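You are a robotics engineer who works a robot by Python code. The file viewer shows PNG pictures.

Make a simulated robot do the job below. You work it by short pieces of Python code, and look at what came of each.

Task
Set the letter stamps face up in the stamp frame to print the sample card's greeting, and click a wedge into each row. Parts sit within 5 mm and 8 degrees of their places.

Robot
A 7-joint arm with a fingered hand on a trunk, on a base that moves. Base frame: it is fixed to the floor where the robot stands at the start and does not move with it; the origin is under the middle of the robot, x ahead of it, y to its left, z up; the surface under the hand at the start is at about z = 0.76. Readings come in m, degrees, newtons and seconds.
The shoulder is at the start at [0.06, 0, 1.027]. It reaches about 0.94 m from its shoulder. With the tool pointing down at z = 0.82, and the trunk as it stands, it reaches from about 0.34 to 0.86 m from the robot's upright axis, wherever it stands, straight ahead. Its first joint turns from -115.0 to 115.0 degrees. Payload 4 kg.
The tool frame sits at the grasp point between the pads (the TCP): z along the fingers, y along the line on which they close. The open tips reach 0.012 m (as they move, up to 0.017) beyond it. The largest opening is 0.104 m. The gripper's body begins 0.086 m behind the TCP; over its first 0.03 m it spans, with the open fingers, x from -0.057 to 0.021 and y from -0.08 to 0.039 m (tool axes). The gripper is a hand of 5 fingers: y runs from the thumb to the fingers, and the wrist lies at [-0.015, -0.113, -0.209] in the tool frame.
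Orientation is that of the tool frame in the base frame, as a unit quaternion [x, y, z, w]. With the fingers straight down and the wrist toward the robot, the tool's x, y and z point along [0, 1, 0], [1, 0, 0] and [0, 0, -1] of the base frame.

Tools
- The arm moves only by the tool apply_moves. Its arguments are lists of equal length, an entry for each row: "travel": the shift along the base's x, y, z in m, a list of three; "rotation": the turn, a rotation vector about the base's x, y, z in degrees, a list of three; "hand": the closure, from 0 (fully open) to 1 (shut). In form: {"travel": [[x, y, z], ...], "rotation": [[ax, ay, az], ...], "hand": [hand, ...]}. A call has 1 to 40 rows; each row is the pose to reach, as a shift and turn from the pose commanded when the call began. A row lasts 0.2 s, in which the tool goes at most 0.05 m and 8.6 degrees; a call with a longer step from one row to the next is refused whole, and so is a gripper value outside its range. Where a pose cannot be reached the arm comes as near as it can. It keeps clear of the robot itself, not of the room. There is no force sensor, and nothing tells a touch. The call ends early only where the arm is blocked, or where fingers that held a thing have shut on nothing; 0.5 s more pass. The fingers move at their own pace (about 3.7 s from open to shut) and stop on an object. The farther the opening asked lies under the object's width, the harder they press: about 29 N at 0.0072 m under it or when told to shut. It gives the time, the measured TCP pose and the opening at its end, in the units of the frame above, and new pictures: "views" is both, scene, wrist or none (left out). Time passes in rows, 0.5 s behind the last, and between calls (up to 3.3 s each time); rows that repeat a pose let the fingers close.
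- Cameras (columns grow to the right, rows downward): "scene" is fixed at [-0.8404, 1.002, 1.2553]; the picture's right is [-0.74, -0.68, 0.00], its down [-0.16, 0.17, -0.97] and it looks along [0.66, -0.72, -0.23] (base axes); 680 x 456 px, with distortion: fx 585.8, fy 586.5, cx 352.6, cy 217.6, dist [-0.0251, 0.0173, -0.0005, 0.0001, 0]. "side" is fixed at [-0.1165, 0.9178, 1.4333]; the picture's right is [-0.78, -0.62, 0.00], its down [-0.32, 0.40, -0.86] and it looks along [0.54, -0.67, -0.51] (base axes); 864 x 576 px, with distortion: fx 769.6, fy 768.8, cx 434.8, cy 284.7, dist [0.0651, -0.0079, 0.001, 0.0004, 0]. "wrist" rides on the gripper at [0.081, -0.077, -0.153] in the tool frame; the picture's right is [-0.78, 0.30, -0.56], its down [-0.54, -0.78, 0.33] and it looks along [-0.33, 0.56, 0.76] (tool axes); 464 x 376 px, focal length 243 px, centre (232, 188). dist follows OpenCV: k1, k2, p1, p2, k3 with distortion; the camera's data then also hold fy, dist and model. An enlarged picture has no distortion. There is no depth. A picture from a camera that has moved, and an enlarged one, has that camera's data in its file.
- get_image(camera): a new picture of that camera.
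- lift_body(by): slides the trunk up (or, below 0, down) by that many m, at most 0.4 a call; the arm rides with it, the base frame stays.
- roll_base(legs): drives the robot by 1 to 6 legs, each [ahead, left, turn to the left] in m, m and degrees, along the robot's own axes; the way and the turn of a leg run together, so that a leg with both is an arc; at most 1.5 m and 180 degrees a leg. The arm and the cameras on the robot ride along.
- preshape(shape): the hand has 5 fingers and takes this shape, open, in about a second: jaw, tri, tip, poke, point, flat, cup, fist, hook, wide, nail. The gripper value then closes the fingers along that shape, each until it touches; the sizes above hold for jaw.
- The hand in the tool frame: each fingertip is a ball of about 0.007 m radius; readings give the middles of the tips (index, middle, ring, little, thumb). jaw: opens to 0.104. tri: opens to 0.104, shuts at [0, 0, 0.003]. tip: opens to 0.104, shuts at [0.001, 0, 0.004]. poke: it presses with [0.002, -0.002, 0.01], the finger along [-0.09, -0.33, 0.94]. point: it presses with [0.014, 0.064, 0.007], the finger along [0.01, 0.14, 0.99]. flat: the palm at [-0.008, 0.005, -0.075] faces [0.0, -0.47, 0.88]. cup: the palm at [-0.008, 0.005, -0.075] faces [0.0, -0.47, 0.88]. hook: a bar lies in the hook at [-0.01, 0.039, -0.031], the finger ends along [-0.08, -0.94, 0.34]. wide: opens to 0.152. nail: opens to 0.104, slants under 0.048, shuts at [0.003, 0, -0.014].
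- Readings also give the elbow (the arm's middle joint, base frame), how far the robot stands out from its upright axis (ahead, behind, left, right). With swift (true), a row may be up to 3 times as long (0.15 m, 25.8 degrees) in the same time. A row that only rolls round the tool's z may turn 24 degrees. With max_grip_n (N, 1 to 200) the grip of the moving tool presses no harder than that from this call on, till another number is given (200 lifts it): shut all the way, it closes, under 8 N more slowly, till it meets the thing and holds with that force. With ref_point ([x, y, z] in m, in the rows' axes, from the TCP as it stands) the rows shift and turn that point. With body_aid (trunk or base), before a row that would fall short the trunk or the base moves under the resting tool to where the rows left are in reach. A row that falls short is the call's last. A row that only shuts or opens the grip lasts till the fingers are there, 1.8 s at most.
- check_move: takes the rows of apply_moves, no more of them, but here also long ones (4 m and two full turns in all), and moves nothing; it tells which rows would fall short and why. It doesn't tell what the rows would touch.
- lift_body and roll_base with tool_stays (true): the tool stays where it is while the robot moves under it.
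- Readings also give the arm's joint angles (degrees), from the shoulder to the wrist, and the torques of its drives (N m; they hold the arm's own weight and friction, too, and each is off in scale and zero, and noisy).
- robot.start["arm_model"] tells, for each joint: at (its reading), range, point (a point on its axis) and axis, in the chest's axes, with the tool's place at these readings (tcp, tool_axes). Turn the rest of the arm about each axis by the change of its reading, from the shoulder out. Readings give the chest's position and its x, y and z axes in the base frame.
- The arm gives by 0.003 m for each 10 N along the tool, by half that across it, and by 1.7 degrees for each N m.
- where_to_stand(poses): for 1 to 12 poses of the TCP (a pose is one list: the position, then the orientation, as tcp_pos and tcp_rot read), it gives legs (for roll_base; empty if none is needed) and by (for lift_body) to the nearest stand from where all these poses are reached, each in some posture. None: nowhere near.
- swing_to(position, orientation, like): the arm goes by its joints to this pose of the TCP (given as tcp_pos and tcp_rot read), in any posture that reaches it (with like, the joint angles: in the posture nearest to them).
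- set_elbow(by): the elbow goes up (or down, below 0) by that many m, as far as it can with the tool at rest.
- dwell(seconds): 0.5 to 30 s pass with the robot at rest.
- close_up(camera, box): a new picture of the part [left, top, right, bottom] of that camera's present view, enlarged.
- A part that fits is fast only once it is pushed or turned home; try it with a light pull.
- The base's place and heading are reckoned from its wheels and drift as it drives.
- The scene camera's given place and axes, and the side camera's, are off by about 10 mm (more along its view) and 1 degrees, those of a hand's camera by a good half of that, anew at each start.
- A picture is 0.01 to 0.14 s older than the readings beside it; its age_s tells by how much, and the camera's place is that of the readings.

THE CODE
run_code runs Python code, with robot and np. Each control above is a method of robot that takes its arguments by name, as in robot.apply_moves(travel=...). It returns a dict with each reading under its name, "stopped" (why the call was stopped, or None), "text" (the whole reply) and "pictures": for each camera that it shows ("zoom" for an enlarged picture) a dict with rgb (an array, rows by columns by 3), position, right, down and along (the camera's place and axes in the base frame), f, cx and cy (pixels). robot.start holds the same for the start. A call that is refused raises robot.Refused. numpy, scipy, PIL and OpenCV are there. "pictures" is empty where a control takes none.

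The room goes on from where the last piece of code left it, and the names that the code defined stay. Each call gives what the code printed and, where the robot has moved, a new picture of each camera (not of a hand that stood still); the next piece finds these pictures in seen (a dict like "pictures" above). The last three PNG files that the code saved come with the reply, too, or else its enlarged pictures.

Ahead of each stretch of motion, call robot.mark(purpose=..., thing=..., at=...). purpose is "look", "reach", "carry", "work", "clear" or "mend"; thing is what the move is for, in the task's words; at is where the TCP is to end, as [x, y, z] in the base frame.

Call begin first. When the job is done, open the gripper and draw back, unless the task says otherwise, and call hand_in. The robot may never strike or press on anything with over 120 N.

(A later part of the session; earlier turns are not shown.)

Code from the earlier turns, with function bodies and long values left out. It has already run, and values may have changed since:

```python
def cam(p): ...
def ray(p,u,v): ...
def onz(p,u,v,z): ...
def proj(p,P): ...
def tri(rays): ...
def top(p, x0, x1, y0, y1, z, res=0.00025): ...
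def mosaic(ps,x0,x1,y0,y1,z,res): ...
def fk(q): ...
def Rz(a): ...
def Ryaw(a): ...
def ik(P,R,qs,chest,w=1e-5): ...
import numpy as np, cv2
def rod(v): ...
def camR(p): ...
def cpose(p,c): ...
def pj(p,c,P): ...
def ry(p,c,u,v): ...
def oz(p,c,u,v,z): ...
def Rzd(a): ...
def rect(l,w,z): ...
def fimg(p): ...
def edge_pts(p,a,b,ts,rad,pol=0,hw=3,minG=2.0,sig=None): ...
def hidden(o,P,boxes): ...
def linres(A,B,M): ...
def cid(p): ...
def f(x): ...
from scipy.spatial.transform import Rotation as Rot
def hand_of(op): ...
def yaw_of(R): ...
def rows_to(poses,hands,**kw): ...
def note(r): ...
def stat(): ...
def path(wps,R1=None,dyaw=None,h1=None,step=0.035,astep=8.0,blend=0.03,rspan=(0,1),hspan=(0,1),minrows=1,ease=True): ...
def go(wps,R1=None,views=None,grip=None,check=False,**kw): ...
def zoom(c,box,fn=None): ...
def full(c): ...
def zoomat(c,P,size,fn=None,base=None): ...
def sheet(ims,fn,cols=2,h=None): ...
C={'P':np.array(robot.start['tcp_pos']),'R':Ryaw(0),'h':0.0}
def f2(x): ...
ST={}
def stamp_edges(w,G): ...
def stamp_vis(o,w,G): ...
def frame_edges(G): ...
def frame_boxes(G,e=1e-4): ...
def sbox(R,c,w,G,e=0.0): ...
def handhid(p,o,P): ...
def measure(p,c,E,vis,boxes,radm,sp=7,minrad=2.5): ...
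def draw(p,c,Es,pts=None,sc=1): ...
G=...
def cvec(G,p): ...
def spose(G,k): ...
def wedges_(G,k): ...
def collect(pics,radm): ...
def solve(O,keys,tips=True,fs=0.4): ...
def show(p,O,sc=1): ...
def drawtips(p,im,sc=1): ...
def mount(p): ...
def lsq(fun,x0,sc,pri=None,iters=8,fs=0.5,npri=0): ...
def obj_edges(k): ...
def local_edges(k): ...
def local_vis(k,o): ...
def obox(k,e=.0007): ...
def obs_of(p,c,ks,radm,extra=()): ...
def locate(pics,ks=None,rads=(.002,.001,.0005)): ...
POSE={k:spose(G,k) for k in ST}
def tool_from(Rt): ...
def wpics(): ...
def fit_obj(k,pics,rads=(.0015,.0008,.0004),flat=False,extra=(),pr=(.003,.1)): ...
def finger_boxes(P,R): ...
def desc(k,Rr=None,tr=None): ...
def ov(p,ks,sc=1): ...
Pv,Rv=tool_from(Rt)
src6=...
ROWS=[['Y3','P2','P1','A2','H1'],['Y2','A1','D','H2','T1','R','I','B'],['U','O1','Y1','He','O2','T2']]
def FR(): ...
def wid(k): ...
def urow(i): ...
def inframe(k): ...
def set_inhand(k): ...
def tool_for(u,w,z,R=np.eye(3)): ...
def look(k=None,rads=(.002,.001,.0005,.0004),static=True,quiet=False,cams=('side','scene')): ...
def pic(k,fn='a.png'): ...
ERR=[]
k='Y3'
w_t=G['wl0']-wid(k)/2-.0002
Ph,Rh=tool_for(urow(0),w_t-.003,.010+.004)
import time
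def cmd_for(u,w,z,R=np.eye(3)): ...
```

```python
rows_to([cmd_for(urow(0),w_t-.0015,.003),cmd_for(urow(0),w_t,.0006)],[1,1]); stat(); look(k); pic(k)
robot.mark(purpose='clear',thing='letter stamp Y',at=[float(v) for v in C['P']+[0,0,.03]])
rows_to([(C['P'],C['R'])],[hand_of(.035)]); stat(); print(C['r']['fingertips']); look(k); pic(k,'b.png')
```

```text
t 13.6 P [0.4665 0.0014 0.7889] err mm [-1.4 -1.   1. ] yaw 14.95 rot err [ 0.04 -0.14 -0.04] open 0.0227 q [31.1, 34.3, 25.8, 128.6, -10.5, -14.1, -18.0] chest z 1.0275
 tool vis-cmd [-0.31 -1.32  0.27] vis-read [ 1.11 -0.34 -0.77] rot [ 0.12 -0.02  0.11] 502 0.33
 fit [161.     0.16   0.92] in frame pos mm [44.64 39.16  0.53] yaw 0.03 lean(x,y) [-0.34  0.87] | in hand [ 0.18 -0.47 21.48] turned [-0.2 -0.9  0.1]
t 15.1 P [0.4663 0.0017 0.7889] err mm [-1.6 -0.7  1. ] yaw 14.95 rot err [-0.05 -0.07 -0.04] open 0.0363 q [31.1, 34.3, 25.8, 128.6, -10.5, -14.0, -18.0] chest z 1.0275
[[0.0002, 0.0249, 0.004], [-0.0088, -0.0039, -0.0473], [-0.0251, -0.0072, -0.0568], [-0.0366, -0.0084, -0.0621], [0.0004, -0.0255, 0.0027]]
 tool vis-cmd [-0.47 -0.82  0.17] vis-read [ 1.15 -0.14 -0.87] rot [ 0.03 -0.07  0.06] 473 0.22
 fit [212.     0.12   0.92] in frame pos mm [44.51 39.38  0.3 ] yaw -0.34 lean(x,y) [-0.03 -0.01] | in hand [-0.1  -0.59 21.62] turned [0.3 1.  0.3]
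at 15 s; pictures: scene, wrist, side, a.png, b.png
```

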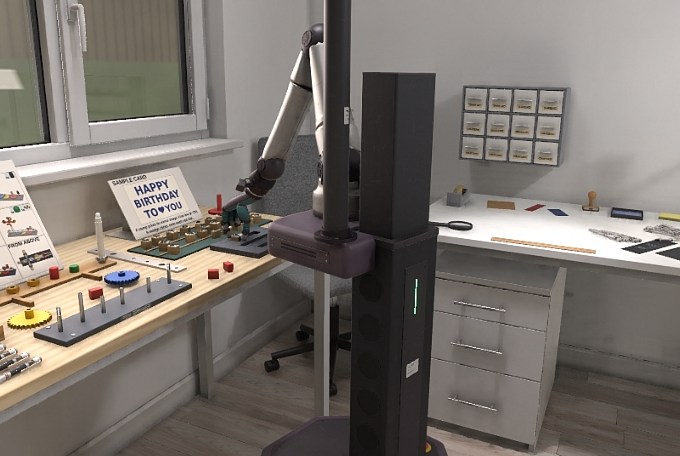

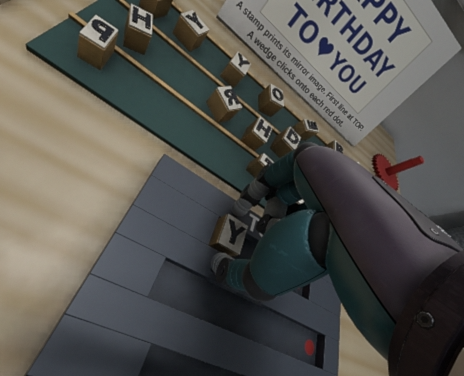

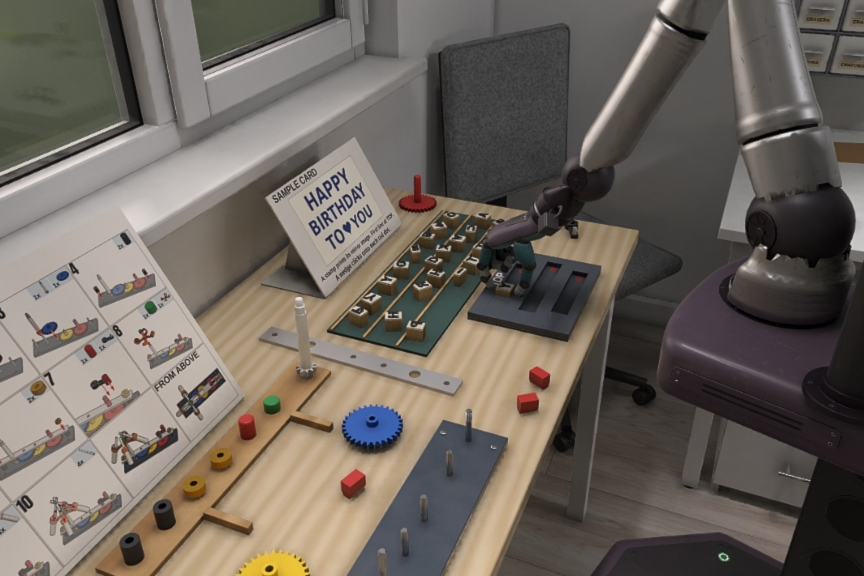

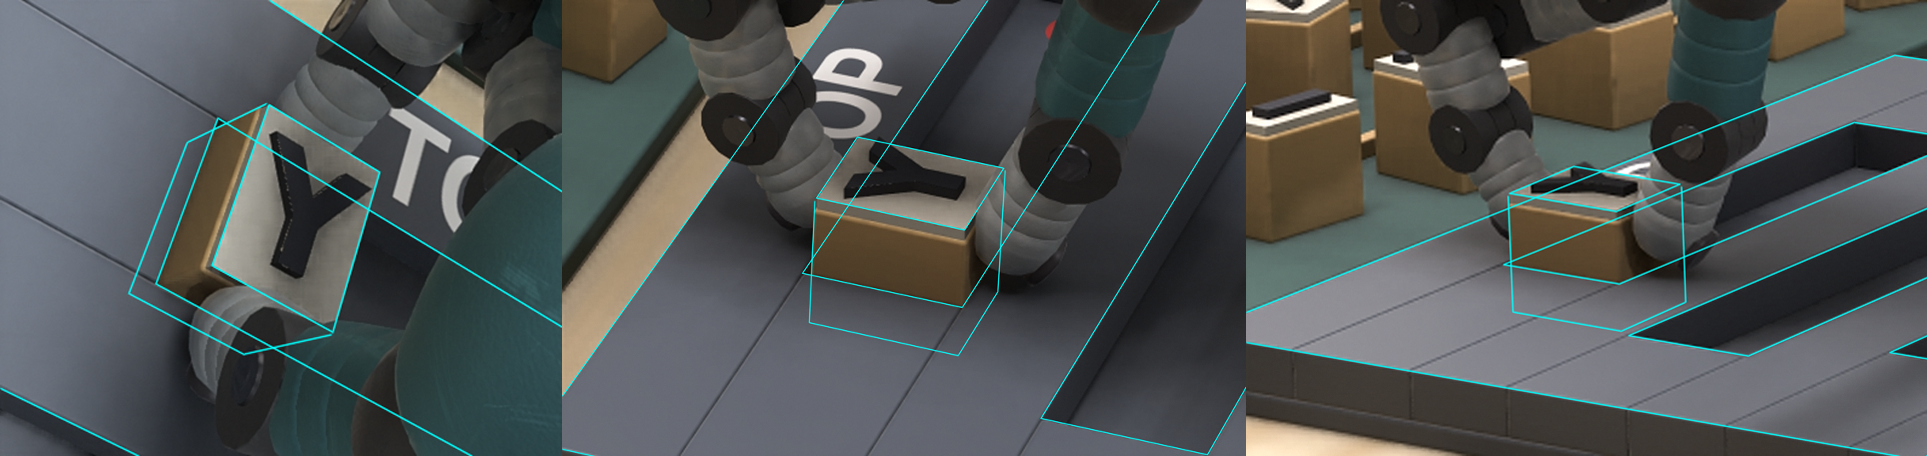

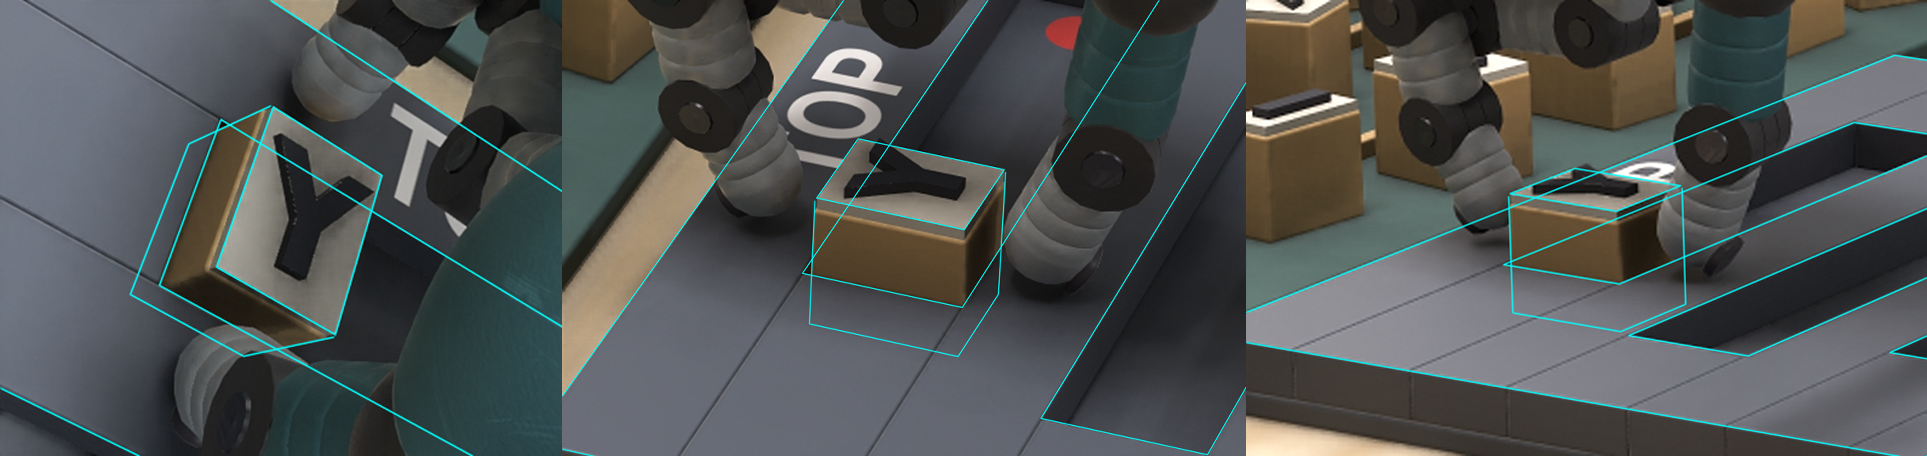

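```python
G['hb']+=.0003; C['held']=None
src7='''
ZG=.0217; OPEN=.035; ZTR=.838
def kyaw(k): R=POSE[k][0]; return np.degrees(np.arctan2(R[1,0],R[0,0]))
def wrap(a): return (a+180)%360-180
def nm(k): return 'wedge' if k[0]=='W' else 'heart stamp' if k=='He' else 'letter stamp '+k[0]
def grasp_pose(k,flip):
    R=Ryaw(kyaw(k)+180*flip); return POSE[k][1]+[0,0,ZG]-R@[.0007,-.0008,0],R
def clearance(P,R,op,skip):
    best=(9,None)
    for j in POSE:
        if j==skip: continue
        Rb,c,hf=obox(j,.0002)
        for s_,r in ((1,.007),(-1,.0078)):
            for dy,dz,rr in ((0,.0035,r),(.004,-.004,r),(.006,-.012,r+.001),(.006,.006,.003)):
                d=np.linalg.norm(np.maximum(np.abs((P+R@[0,s_*(op/2+r+dy),dz]-c)@Rb)-hf,0))-rr
                if d<best[0]: best=(d,j)
    return round(best[0]*1e3,1),best[1]
def reach(k,flip=0,dyaw=None,op=None,via=(),ztr=None):
    P,R=grasp_pose(k,flip); C['held']=None; z=ztr or ZTR
    robot.mark(purpose='reach',thing=nm(k),at=[float(v) for v in P])
    go([[C['P'][0],C['P'][1],z]]+list(via)+[[P[0],P[1],z],P+[0,0,.02]],R,dyaw=dyaw,rspan=(.022,-.008),blend=.022,h1=hand_of(op or OPEN),hspan=(.3,.5)); stat(); look()
def grab(k,flip=0,force=12):
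    P,R=grasp_pose(k,flip); Pc=C['P']+P-C['Pv']; Rc=R@C['Rv'].T@C['R']; assert np.linalg.norm(Pc-P)<.005
    rows_to([(Pc+[0,0,.012],Rc),(Pc+[0,0,.003],Rc),(Pc,Rc),(Pc,Rc)],[C['h']]*3+[1.0],max_grip_n=force)
    C['held']=k; C['Pv'],C['Rv']=P,R; set_inhand(k); print('grip',C['r']['opening']); look(k)
    assert .019<C['r']['opening']<.029
def slot_of(k):
    for i,r in enumerate(ROWS):
        if k in r:
            j=r.index(k); e=G['wl%d'%i]-sum(wid(a)+.0001 for a in r[:j])
            if j: 
                R,t=inframe(r[j-1]); e2=(t+R@[0,0,.012])[1]-wid(r[j-1])/2
            else: e2=e
            return i,(e+e2)/2-wid(k)/2-.0001,e2-wid(k)/2
def carry(k,dyaw=None,via=(),ztr=None):
    i,w,w2=slot_of(k); P,R=tool_for(urow(i),w2-.003,.0145); z=ztr or ZTR
    robot.mark(purpose='carry',thing=nm(k),at=[float(v) for v in tool_for(urow(i),w,0)[0]])
    P2=tool_for(urow(i),w2-.006,.0145)[0]
    go([[C['P'][0],C['P'][1],z]]+list(via)+[[P2[0],P2[1],z],P2+[0,0,.012],P],R,dyaw=dyaw,rspan=(.028,-.018),blend=.02); stat(); look(k); print(' aim u %.2f w %.2f (touch %.2f)'%(urow(i)*1e3,w*1e3,w2*1e3))
def enter(k):
    i,w,w2=slot_of(k); assert C['q'][0]>50 and C['q'][2]>.55
    R,t=inframe(k); assert abs(t[0]-urow(i))<.004 and np.degrees(Rot.from_matrix(R).magnitude())<6
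    rows_to([cmd_for(urow(i),w2-.0025,z) for z in (.012,.009,.0055)],[1,1,1]); R0_=C['ih'][0]; look(k)
    R,t=inframe(k); assert t[2]<.0075 and np.degrees(Rot.from_matrix(R).magnitude())<3.5,'not in'
def seat(k,op=None):
    i,w,w2=slot_of(k); zl=max(.0004,.0217-C['ih'][1][2])
    rows_to([cmd_for(urow(i),w-.001,.0025),cmd_for(urow(i),w,zl)],[1,1]); look(k)
    R,t=inframe(k); assert t[2]<.0025 and abs(t[1]-w)<.0012,'not seated'
    release(k,op)
def release(k,op=None):
    robot.mark(purpose='clear',thing=nm(k),at=[float(v) for v in C['P']+[0,0,.03]])
    rows_to([(C['P'],C['R'])],[hand_of(op or OPEN)]); look(k); C['held']=None
'''
open('pp.py','w').write(src7); exec(src7)
FLIP={k:0 for k in ST}; FLIP.update(P1=1,A1=1,D=1,B=1)
for r in ROWS:
    for k in r: print(k,clearance(*grasp_pose(k,FLIP[k]),OPEN,k),end='; ')
print()
k='P2'; reach(k); grab(k); pic(k); carry(k); pic(k,'b.png')
```

```text
Y3 (np.float64(42.0), 'I'); P2 (np.float64(2.3), 'H1'); P1 (np.float64(10.7), 'H1'); A2 (np.float64(-0.4), 'S'); H1 (np.float64(8.7), 'P1'); Y2 (np.float64(8.4), 'R'); A1 (np.float64(3.8), 'T2'); D (np.float64(6.6), 'E'); H2 (np.float64(2.3), 'I'); T1 (np.float64(13.2), 'K'); R (np.float64(4.1), 'H2'); I (np.float64(-1.5), 'T1'); B (np.float64(6.0), 'A1'); U (np.float64(0.1), 'A1'); O1 (np.float64(11.1), 'D'); Y1 (np.float64(-4.2), 'P1'); He (np.float64(9.6), 'B'); O2 (np.float64(16.5), 'U'); T2 (np.float64(2.2), 'A1'); 
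t 18.2 P [0.5081 0.1816 0.8092] err mm [-0.6  0.7  0.1] yaw 23.10 rot err [ 0.03  0.25 -0.29] open 0.0363 q [-13.4, 33.3, 7.0, 116.2, 6.1, -6.3, -11.6] chest z 1.0274
 tool vis-cmd [-0.27  0.05  0.17] vis-read [ 0.34 -0.61  0.11] rot [-0.03  0.11 -0.17] 360 0.16
grip 0.0213
 tool vis-cmd [-0.68 -1.37  0.13] vis-read [-0.61 -0.88 -0.5 ] rot [-0.07  0.26 -0.34] 117 0.1
 fit [248.     0.27   0.85] in frame pos mm [132.16 202.04   1.29] yaw 8.57 lean(x,y) [0.16 0.03] | in hand [ 2.2  -0.02 21.39] turned [ 0.  -0.  -1.1]
t 23.9 P [ 0.4752 -0.0214  0.8023] err mm [ 0.9  1.2 -0. ] yaw 14.79 rot err [-0.19 -0.03  0.15] open 0.0213 q [39.8, 33.8, 31.4, 126.5, -13.8, -8.8, -18.4] chest z 1.0274
 tool vis-cmd [ 0.91 -0.02 -0.38] vis-read [-0.03 -1.19 -0.38] rot [-0.11 -0.1   0.06] 777 0.21
 fit [167.     0.15   0.91] in frame pos mm [45.92 16.64 14.28] yaw -0.04 lean(x,y) [ 0.06 -0.14] | in hand [ 2.41 -0.08 21.23] turned [0.1 0.3 0.1]
 aim u 45.08 w 19.72 (touch 19.74)
at 24 s; pictures: scene, wrist, side, a.png, b.png
```

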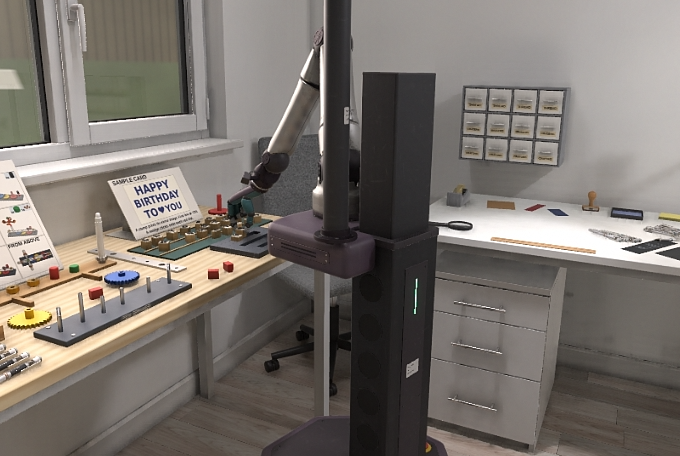

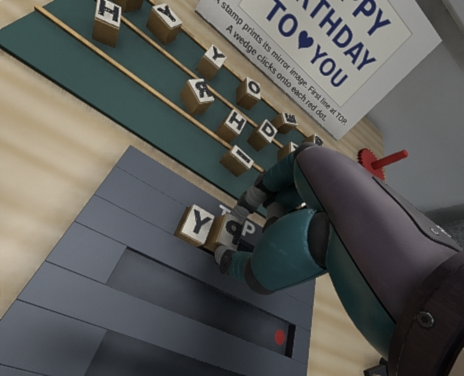

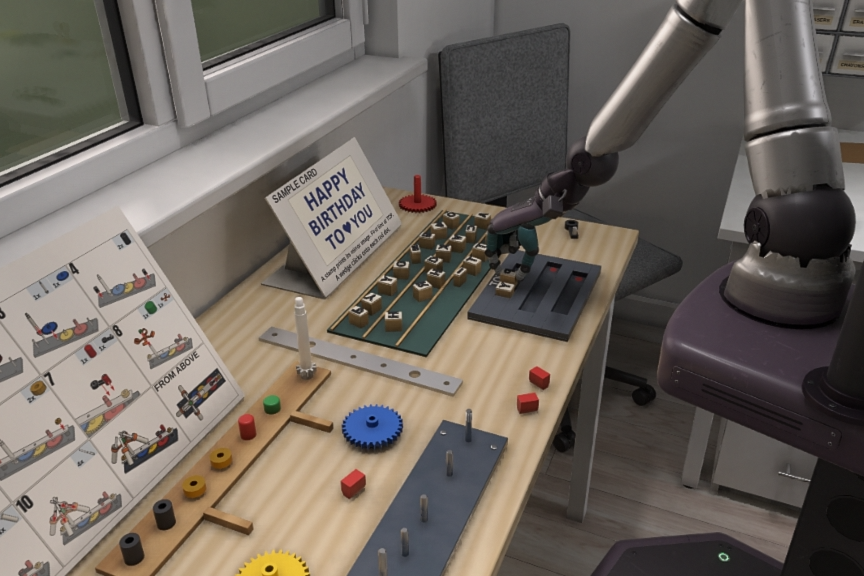

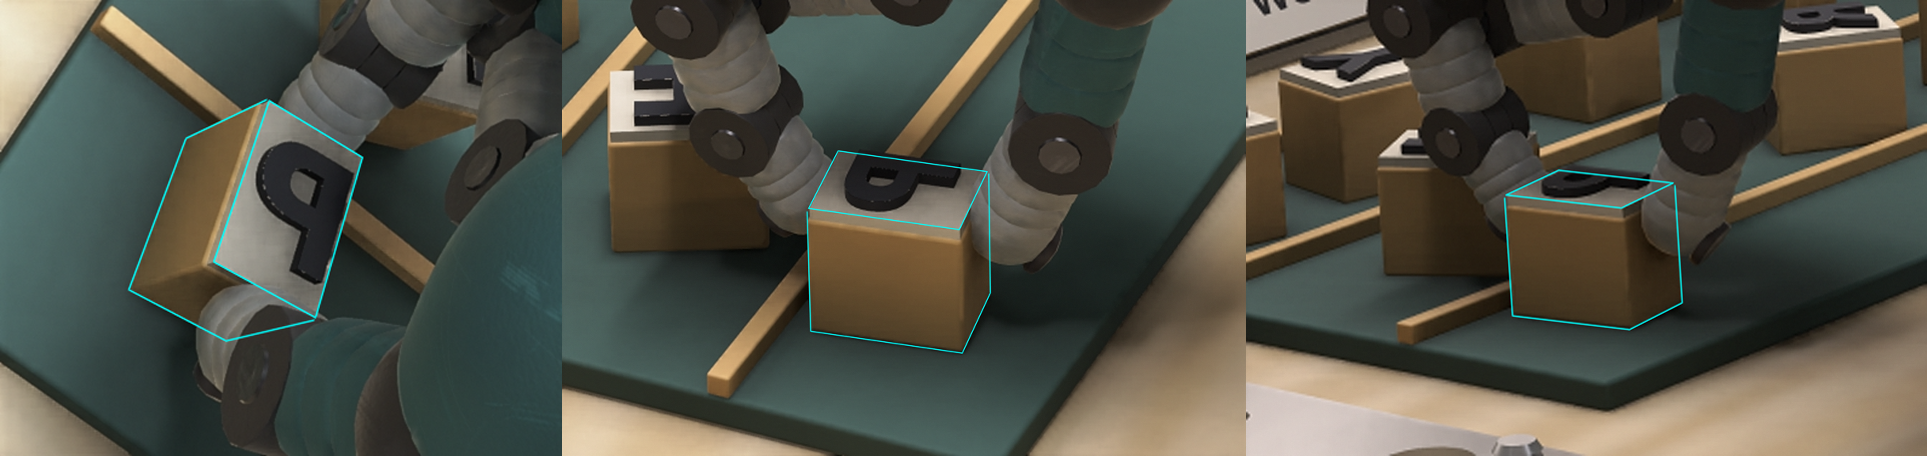

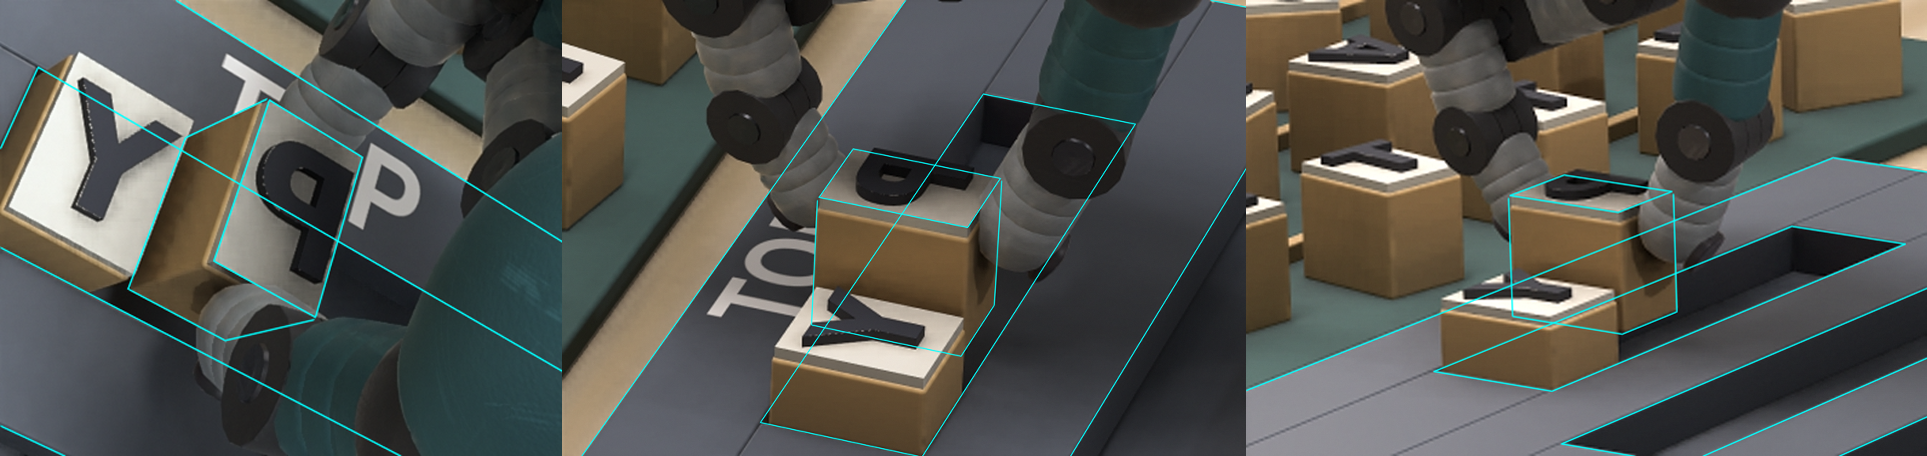

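```python
enter(k); seat(k); pic(k)
```

```text
tool vis-cmd [0.19 0.35 0.28] vis-read [-1.04 -0.12 -0.79] rot [ 0.01 -0.03  0.03] 726 0.21
 fit [121.     0.16   0.94] in frame pos mm [44.5  17.92  6.18] yaw -0.09 lean(x,y) [ 0.07 -0.26] | in hand [ 2.49 -0.06 21.22] turned [0.  0.1 0.1]
 tool vis-cmd [ 0.32 -0.14 -0.38] vis-read [ 1.31 -0.44  0.37] rot [-0.06 -0.1  -0.06] 691 0.21
 fit [37.    0.08  0.91] in frame pos mm [44.91 19.38  0.01] yaw -0.29 lean(x,y) [ 0.07 -0.39] | in hand [ 2.7  -0.24 21.03] turned [0.1 0.5 0.2]
 tool vis-cmd [ 0.43 -0.36 -0.53] vis-read [ 1.32 -0.46  0.42] rot [-0.11 -0.14 -0.1 ] 701 0.21
 fit [84.    0.12  0.91] in frame pos mm [45.12 19.02  0.02] yaw -0.52 lean(x,y) [0.05 0.  ] | in hand [ 2.59 -0.09 20.87] turned [ 0.  -0.3  0.2]
at 27 s; pictures: scene, wrist, side, a.png
```

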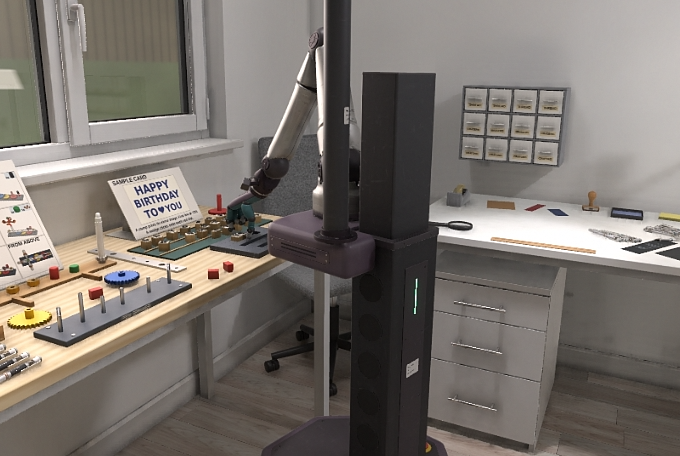

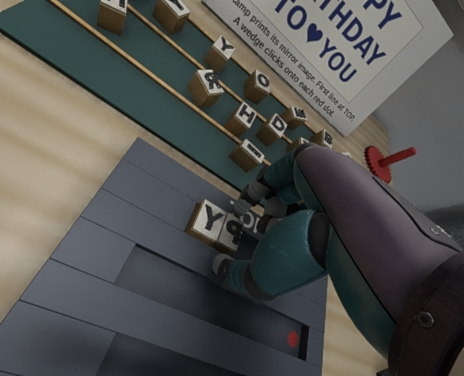

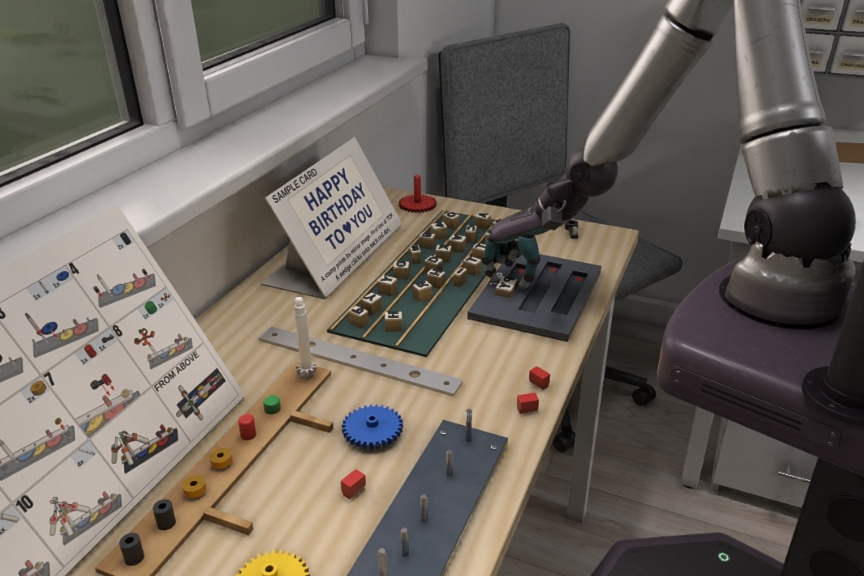

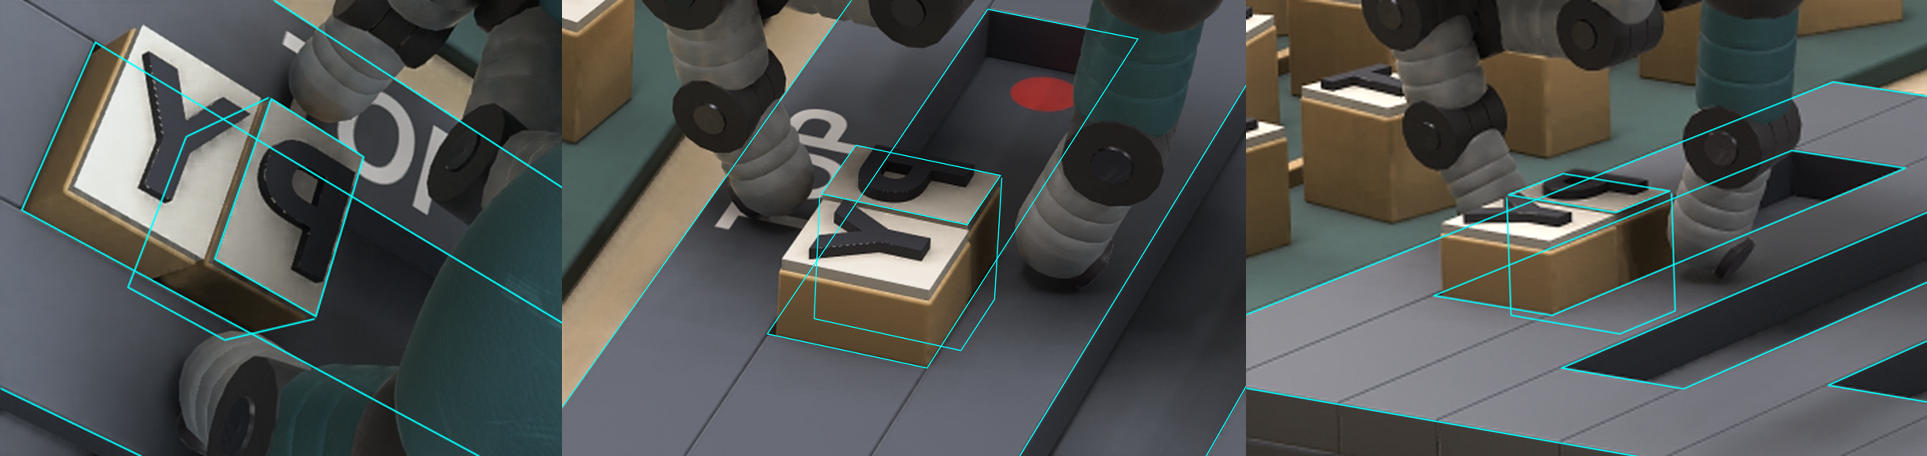

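```python
def sbox(R,c,w,G,e=0.0):
    h=G['hp']-.0004; return (R,c+R@[0,0,h/2],np.array([G['Ls']/2+e*.6,w/2+e*.6,h/2+e]))
def slot_of(k):
    for i,r in enumerate(ROWS):
        if k in r:
            j=r.index(k); e=G['wl%d'%i]-sum(wid(a)+.00005 for a in r[:j])
            if j: 
                R,t=inframe(r[j-1]); e2=(t+R@[0,0,.02])[1]-wid(r[j-1])/2
            else: e2=e
            return i,e-wid(k)/2-.0001,e2-wid(k)/2
def flatten(k):
    R,t=POSE[k]; top_=t+R@[0,0,.024]; POSE[k]=(Rzd(kyaw(k)),np.array([top_[0],top_[1],G['zt']+G['hb']]))
def refit_row(k):
    for r in ROWS:
        if k in r:
            out=[]
            for j in r[:r.index(k)+1]:
                flatten(j); q=fit_obj(j,C['W'][:4]+C['H'],rads=(.001,.0005,.0004),flat=True,extra=finger_boxes(C['Pv'],C['Rv']),pr=(.001,.03)); R,t=inframe(j)
                out.append('%s u%.1f w%.1f(%.1f) %.1f° n%d'%(j,t[0]*1e3,t[1]*1e3,slot_of(j)[1]*1e3,np.degrees(np.arctan2(R[1,0],R[0,0])),q[0]))
            print(' | '.join(out))
def release(k,op=None):
    robot.mark(purpose='clear',thing=nm(k),at=[float(v) for v in C['P']+[0,0,.03]])
    rows_to([(C['P'],C['R'])],[hand_of(op or OPEN)]); look(k); C['held']=None; refit_row(k)
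def carry(k,dyaw=None,via=(),ztr=None,check=False):
    i,w,w2=slot_of(k); P,R=tool_for(urow(i),w2-.003,.0132); z=ztr or ZTR
    P2=tool_for(urow(i),w2-.006,.0132)[0]
    a=([[C['P'][0],C['P'][1],z]]+list(via)+[[P2[0],P2[1],z],P2+[0,0,.013],P],R); kw=dict(dyaw=dyaw,rspan=(.028,-.018),blend=.02)
    t=go(*a,check=True,**kw)['text'].split('\n')[0]
    if check or not t.startswith('every'): print(t); assert check; return
    robot.mark(purpose='carry',thing=nm(k),at=[float(v) for v in tool_for(urow(i),w,0)[0]])
    go(*a,**kw); stat(); look(k); print(' aim u %.2f w %.2f (touch %.2f)'%(urow(i)*1e3,w*1e3,w2*1e3))
refit_row('P2')
k='P1'; reach(k,1); grab(k,1); pic(k); carry(k,check=True); carry(k,dyaw=194,check=True)
```

```text
Y3 u44.5 w39.4(39.5) -0.4° n315 | P2 u45.1 w19.0(19.8) -0.3° n170
t 30.3 P [0.6035 0.2062 0.8077] err mm [-1.2  0.1 -1.4] yaw 1.30 rot err [ 0.08  0.08 -0.21] open 0.0354 q [-43.3, 46.5, -27.0, 95.9, 21.2, 7.5, 8.3] chest z 1.0273
 tool vis-cmd [-0.6   0.13 -1.38] vis-read [0.6  0.04 0.06] rot [ 0.03  0.11 -0.09] 424 0.15
grip 0.019
 tool vis-cmd [-0.65 -1.81 -1.99] vis-read [-0.36 -0.73 -0.07] rot [-0.02  0.3  -0.32] 214 0.16
 fit [240.     0.27   0.76] in frame pos mm [231.46 199.25   1.47] yaw 166.75 lean(x,y) [-0.42  0.27] | in hand [ 1.59 -0.84 20.65] turned [-0.7 -0.1 -1.2]
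Traceback (most recent call last):
  File "code22", line 33, in <module>
    k='P1'; reach(k,1); grab(k,1); pic(k); carry(k,check=True); carry(k,dyaw=194,check=True)
                        ~~~~^^^^^
AssertionError
at 34 s; pictures: scene, wrist, side, 207_zoom.png, 208_zoom.png, 209_zoom.png
```

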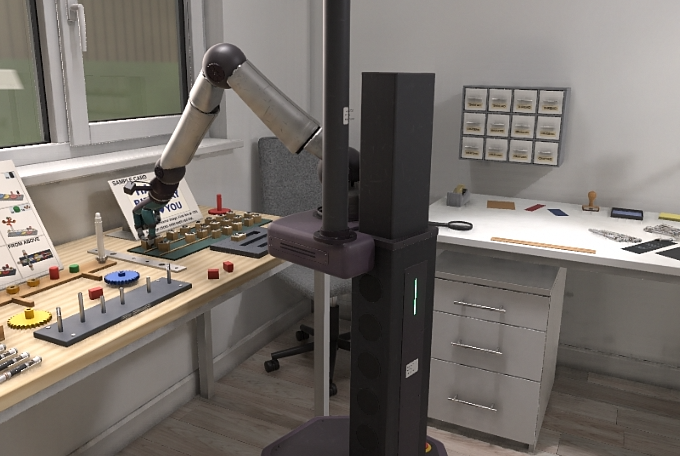

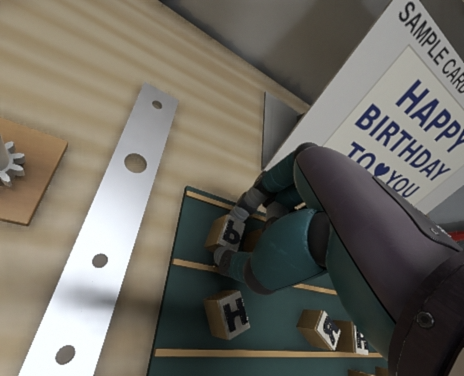

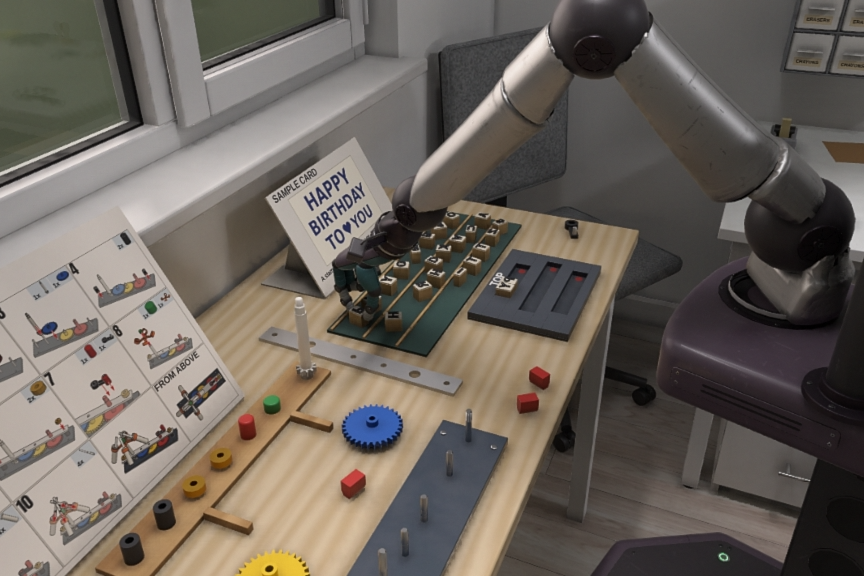

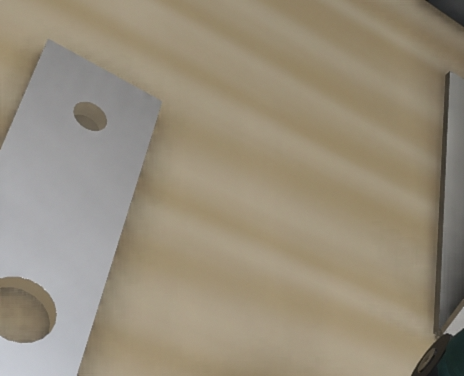

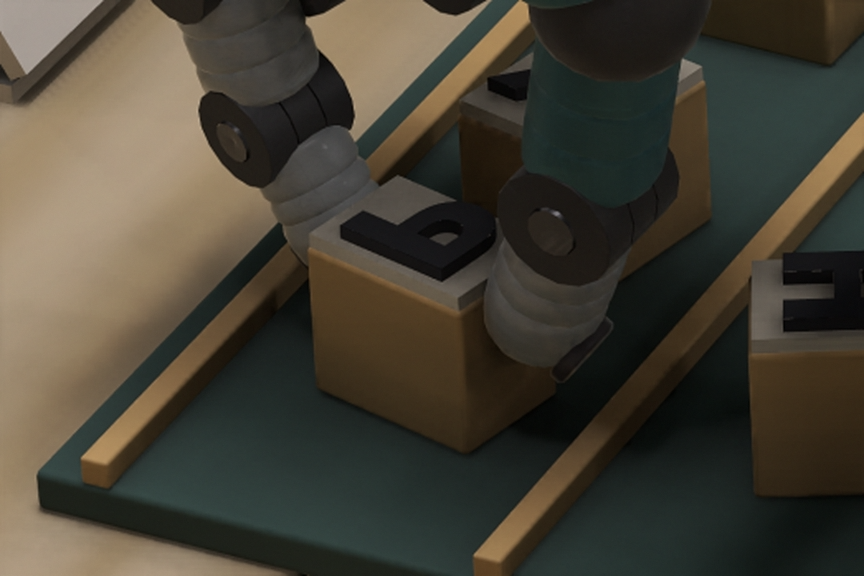

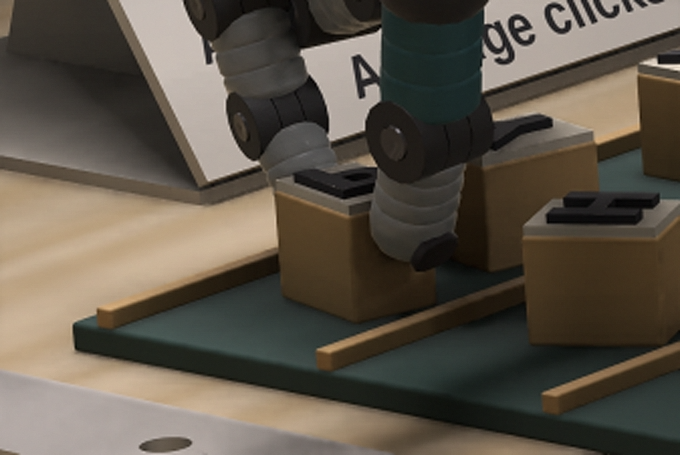

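```python
print(C['r']['fingertips'])
src7b='''
def grab(k,flip=0,force=12):
    P,R=grasp_pose(k,flip); Pc=C['P']+P-C['Pv']+R@[.0006,0,0]+[0,0,.0003]; Rc=R@C['Rv'].T@C['R']; assert np.linalg.norm(Pc-P)<.005
    rows_to([(Pc+[0,0,.012],Rc),(Pc+[0,0,.003],Rc),(Pc,Rc),(Pc,Rc)],[C['h']]*3+[1.0],max_grip_n=force)
    C['held']=k; C['Pv'],C['Rv']=P,R; set_inhand(k); print('grip',C['r']['opening'],C['r']['fingertips'][0],C['r']['fingertips'][4]); look(k)
    assert .015<C['r']['opening']<.029
'''
exec(src7b)
carry(k,check=True); carry(k,dyaw=194,check=True)
i,w,w2=slot_of(k); P,R=tool_for(urow(i),w2,.0)
for sgn in (-166,194):
    q=np.array(C['r']['joint angles']); ch=np.array(C['r']['chest position'])
    for t in np.linspace(0,1,21)[1:]:
        q,e=ik(C['P']+(P-C['P'])*t+[0,0,.04],Rzd(sgn*t)@C['R'],q,ch,1e-4)
        if round(t*20)%4==0: print(sgn,round(t,2),np.round(q),round(e,4))
```

```text
[[0.0003, 0.0158, 0.0039], [-0.0084, -0.0025, -0.0577], [-0.025, -0.0058, -0.0653], [-0.0365, -0.0057, -0.0706], [-0.0002, -0.0184, 0.0026]]
every row is in reach
every row is in reach
-166 0.2 [-65.  57. -57.  97.  27.  26.  42.] 0.0001
-166 0.4 [-68.  67. -68.  94.  29.  48.  69.] 0.0
-166 0.6 [-62.  72. -72.  89.  31.  69.  90.] 0.0
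-166 0.8 [-52.  74. -73.  85.  36.  87. 109.] 0.0
-166 1.0 [-41.  75. -74.  84.  43.  99. 127.] 0.0
194 0.2 [ 14.  43.  31. 100.   0.  10. -37.] 0.0002
194 0.4 [ 36.  57.  53.  92.  -9.  39. -75.] 0.0001
194 0.6 [  36.   64.   58.   80.  -17.   71. -104.] 0.0
194 0.8 [  33.   67.   58.   76.  -29.   93. -132.] 0.0
194 1.0 [  34.   64.   59.   84.  -46.  101. -161.] 0.0
at 34 s; pictures: scene, wrist, side
```

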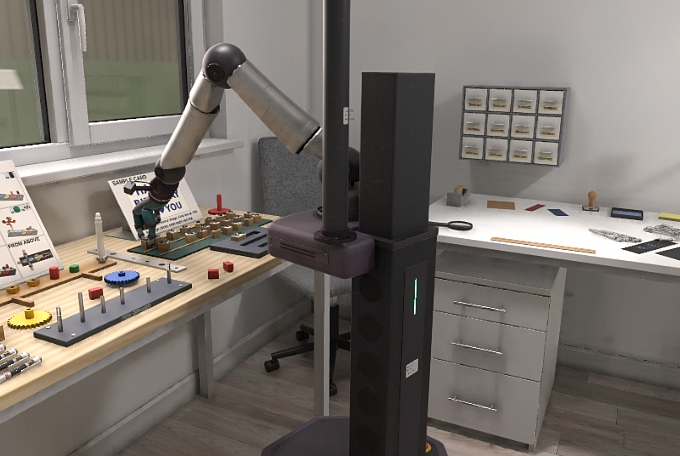

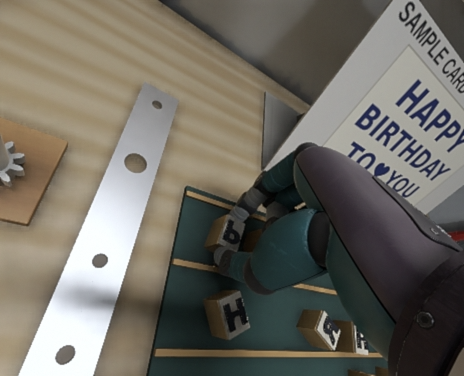

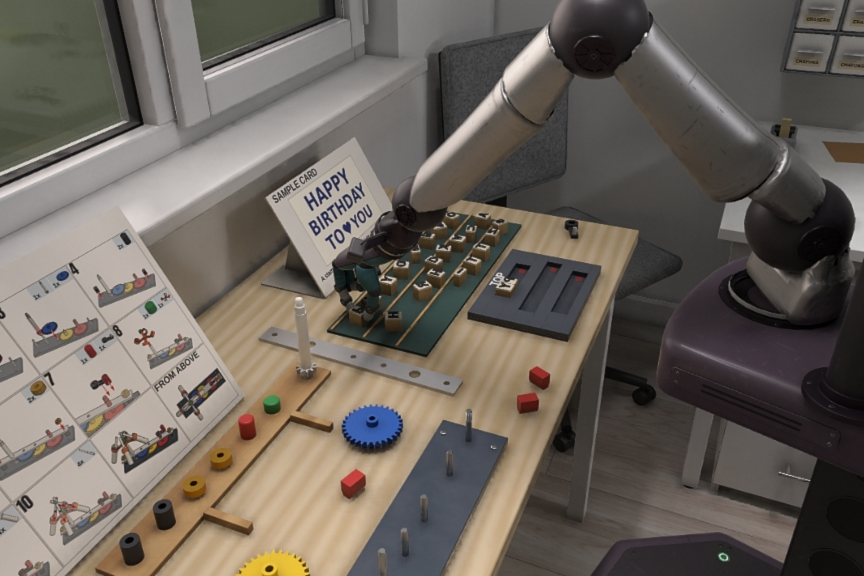

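```python
carry(k); pic(k)
```

```text
t 38.9 P [ 0.4765 -0.0376  0.8003] err mm [-0.8 -0.4  0.1] yaw -165.14 rot err [-0.16  0.16  0.32] open 0.0202 q [-41.0, 78.7, -74.7, 84.4, 47.3, 97.8, 126.6] chest z 1.0254
 tool vis-cmd [ 0.44 -1.26 -0.05] vis-read [ 1.25 -0.84 -0.11] rot [-0.32  0.13  0.2 ] 597 0.25
 fit [144.     0.25   0.84] in frame pos mm [44.54 -3.63 12.95] yaw -1.52 lean(x,y) [-1.14  0.66] | in hand [ 1.8  -0.3  20.84] turned [1.4 0.4 1.7]
 aim u 45.08 w 1.82 (touch 0.99)
at 39 s; pictures: scene, wrist, side, a.png
```

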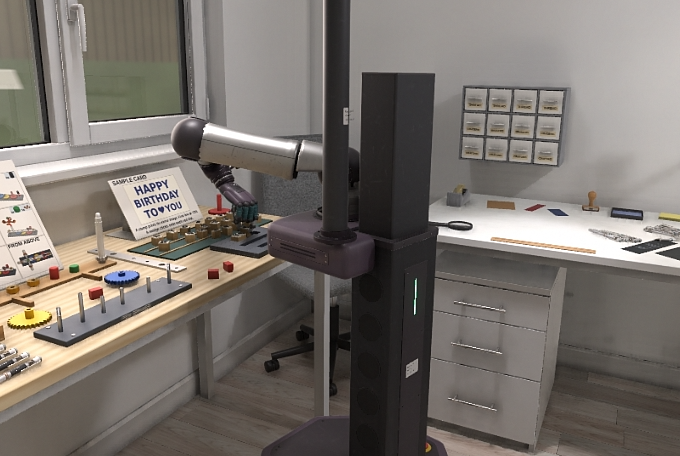

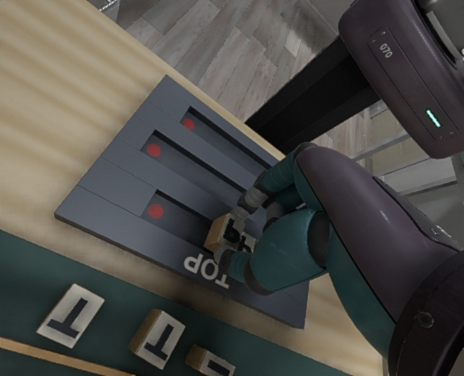

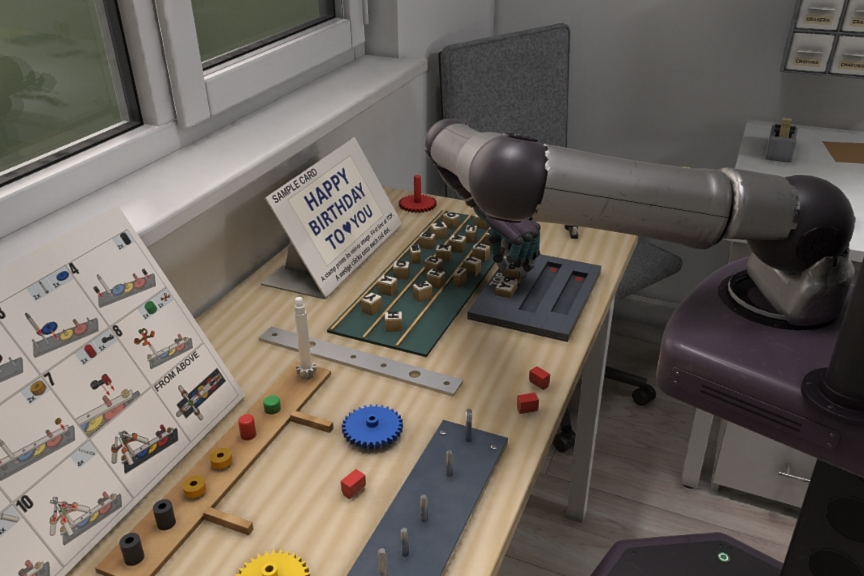

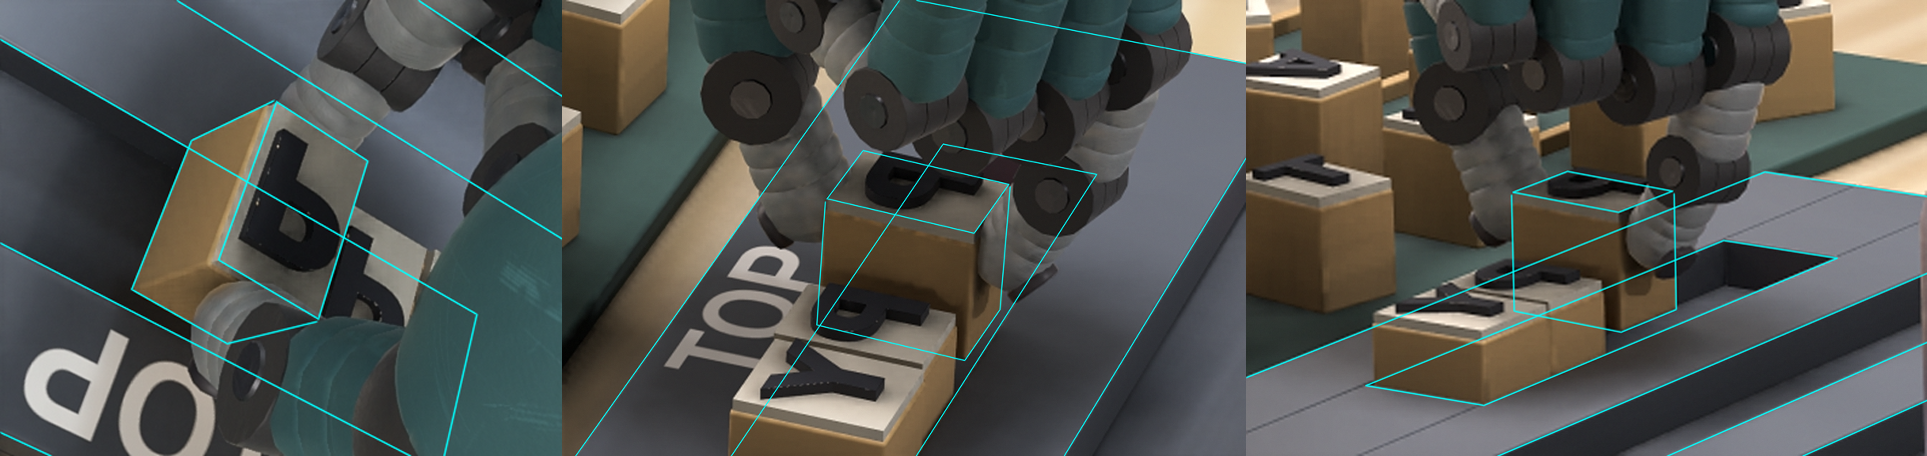

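```python
WR=C['W']
def seat(k,op=None):
    i,w,w2=slot_of(k); zl=max(.0006,.0217-C['ih'][1][2])
    rows_to([cmd_for(urow(i),w2-.001,.0025),cmd_for(urow(i),w,zl)],[1,1]); look(k)
    R,t=inframe(k); assert t[2]<.003 and abs(t[1]-w)<.0018,'not seated'
    release(k,op)
enter(k); seat(k); pic(k)
```

```text
tool vis-cmd [ 0.33 -1.   -0.05] vis-read [ 0.61 -0.13 -0.13] rot [-0.21  0.01 -0.19] 574 0.21
 fit [93.    0.17  0.88] in frame pos mm [45.1  -1.2   5.45] yaw -0.62 lean(x,y) [-0.07 -0.1 ] | in hand [ 1.78 -0.32 20.89] turned [-0.1 -0.   0.2]
 tool vis-cmd [ 0.93 -1.12  0.79] vis-read [ 1.06 -1.2   0.67] rot [-0.46 -0.26 -0.12] 523 0.31
 fit [105.     0.14   0.92] in frame pos mm [45.66  1.49  1.63] yaw 0.25 lean(x,y) [-0.27 -0.01] | in hand [ 1.73 -0.28 20.92] turned [ 0.1 -0.3 -0.2]
 tool vis-cmd [ 0.74 -0.95  0.61] vis-read [ 1.07 -1.14  0.68] rot [-0.45 -0.24 -0.11] 528 0.32
 fit [124.     0.58   0.66] in frame pos mm [45.49  2.2  -0.13] yaw -0.36 lean(x,y) [-0.51 -2.87] | in hand [ 1.24 -0.28 22.5 ] turned [ 0.3 -2.8  0.6]
Y3 u44.4 w39.3(39.5) -0.5° n134 | P2 u45.1 w20.3(19.8) 0.0° n95 | P1 u45.3 w2.1(1.8) -0.1° n186
at 42 s; pictures: scene, wrist, side, a.png
```

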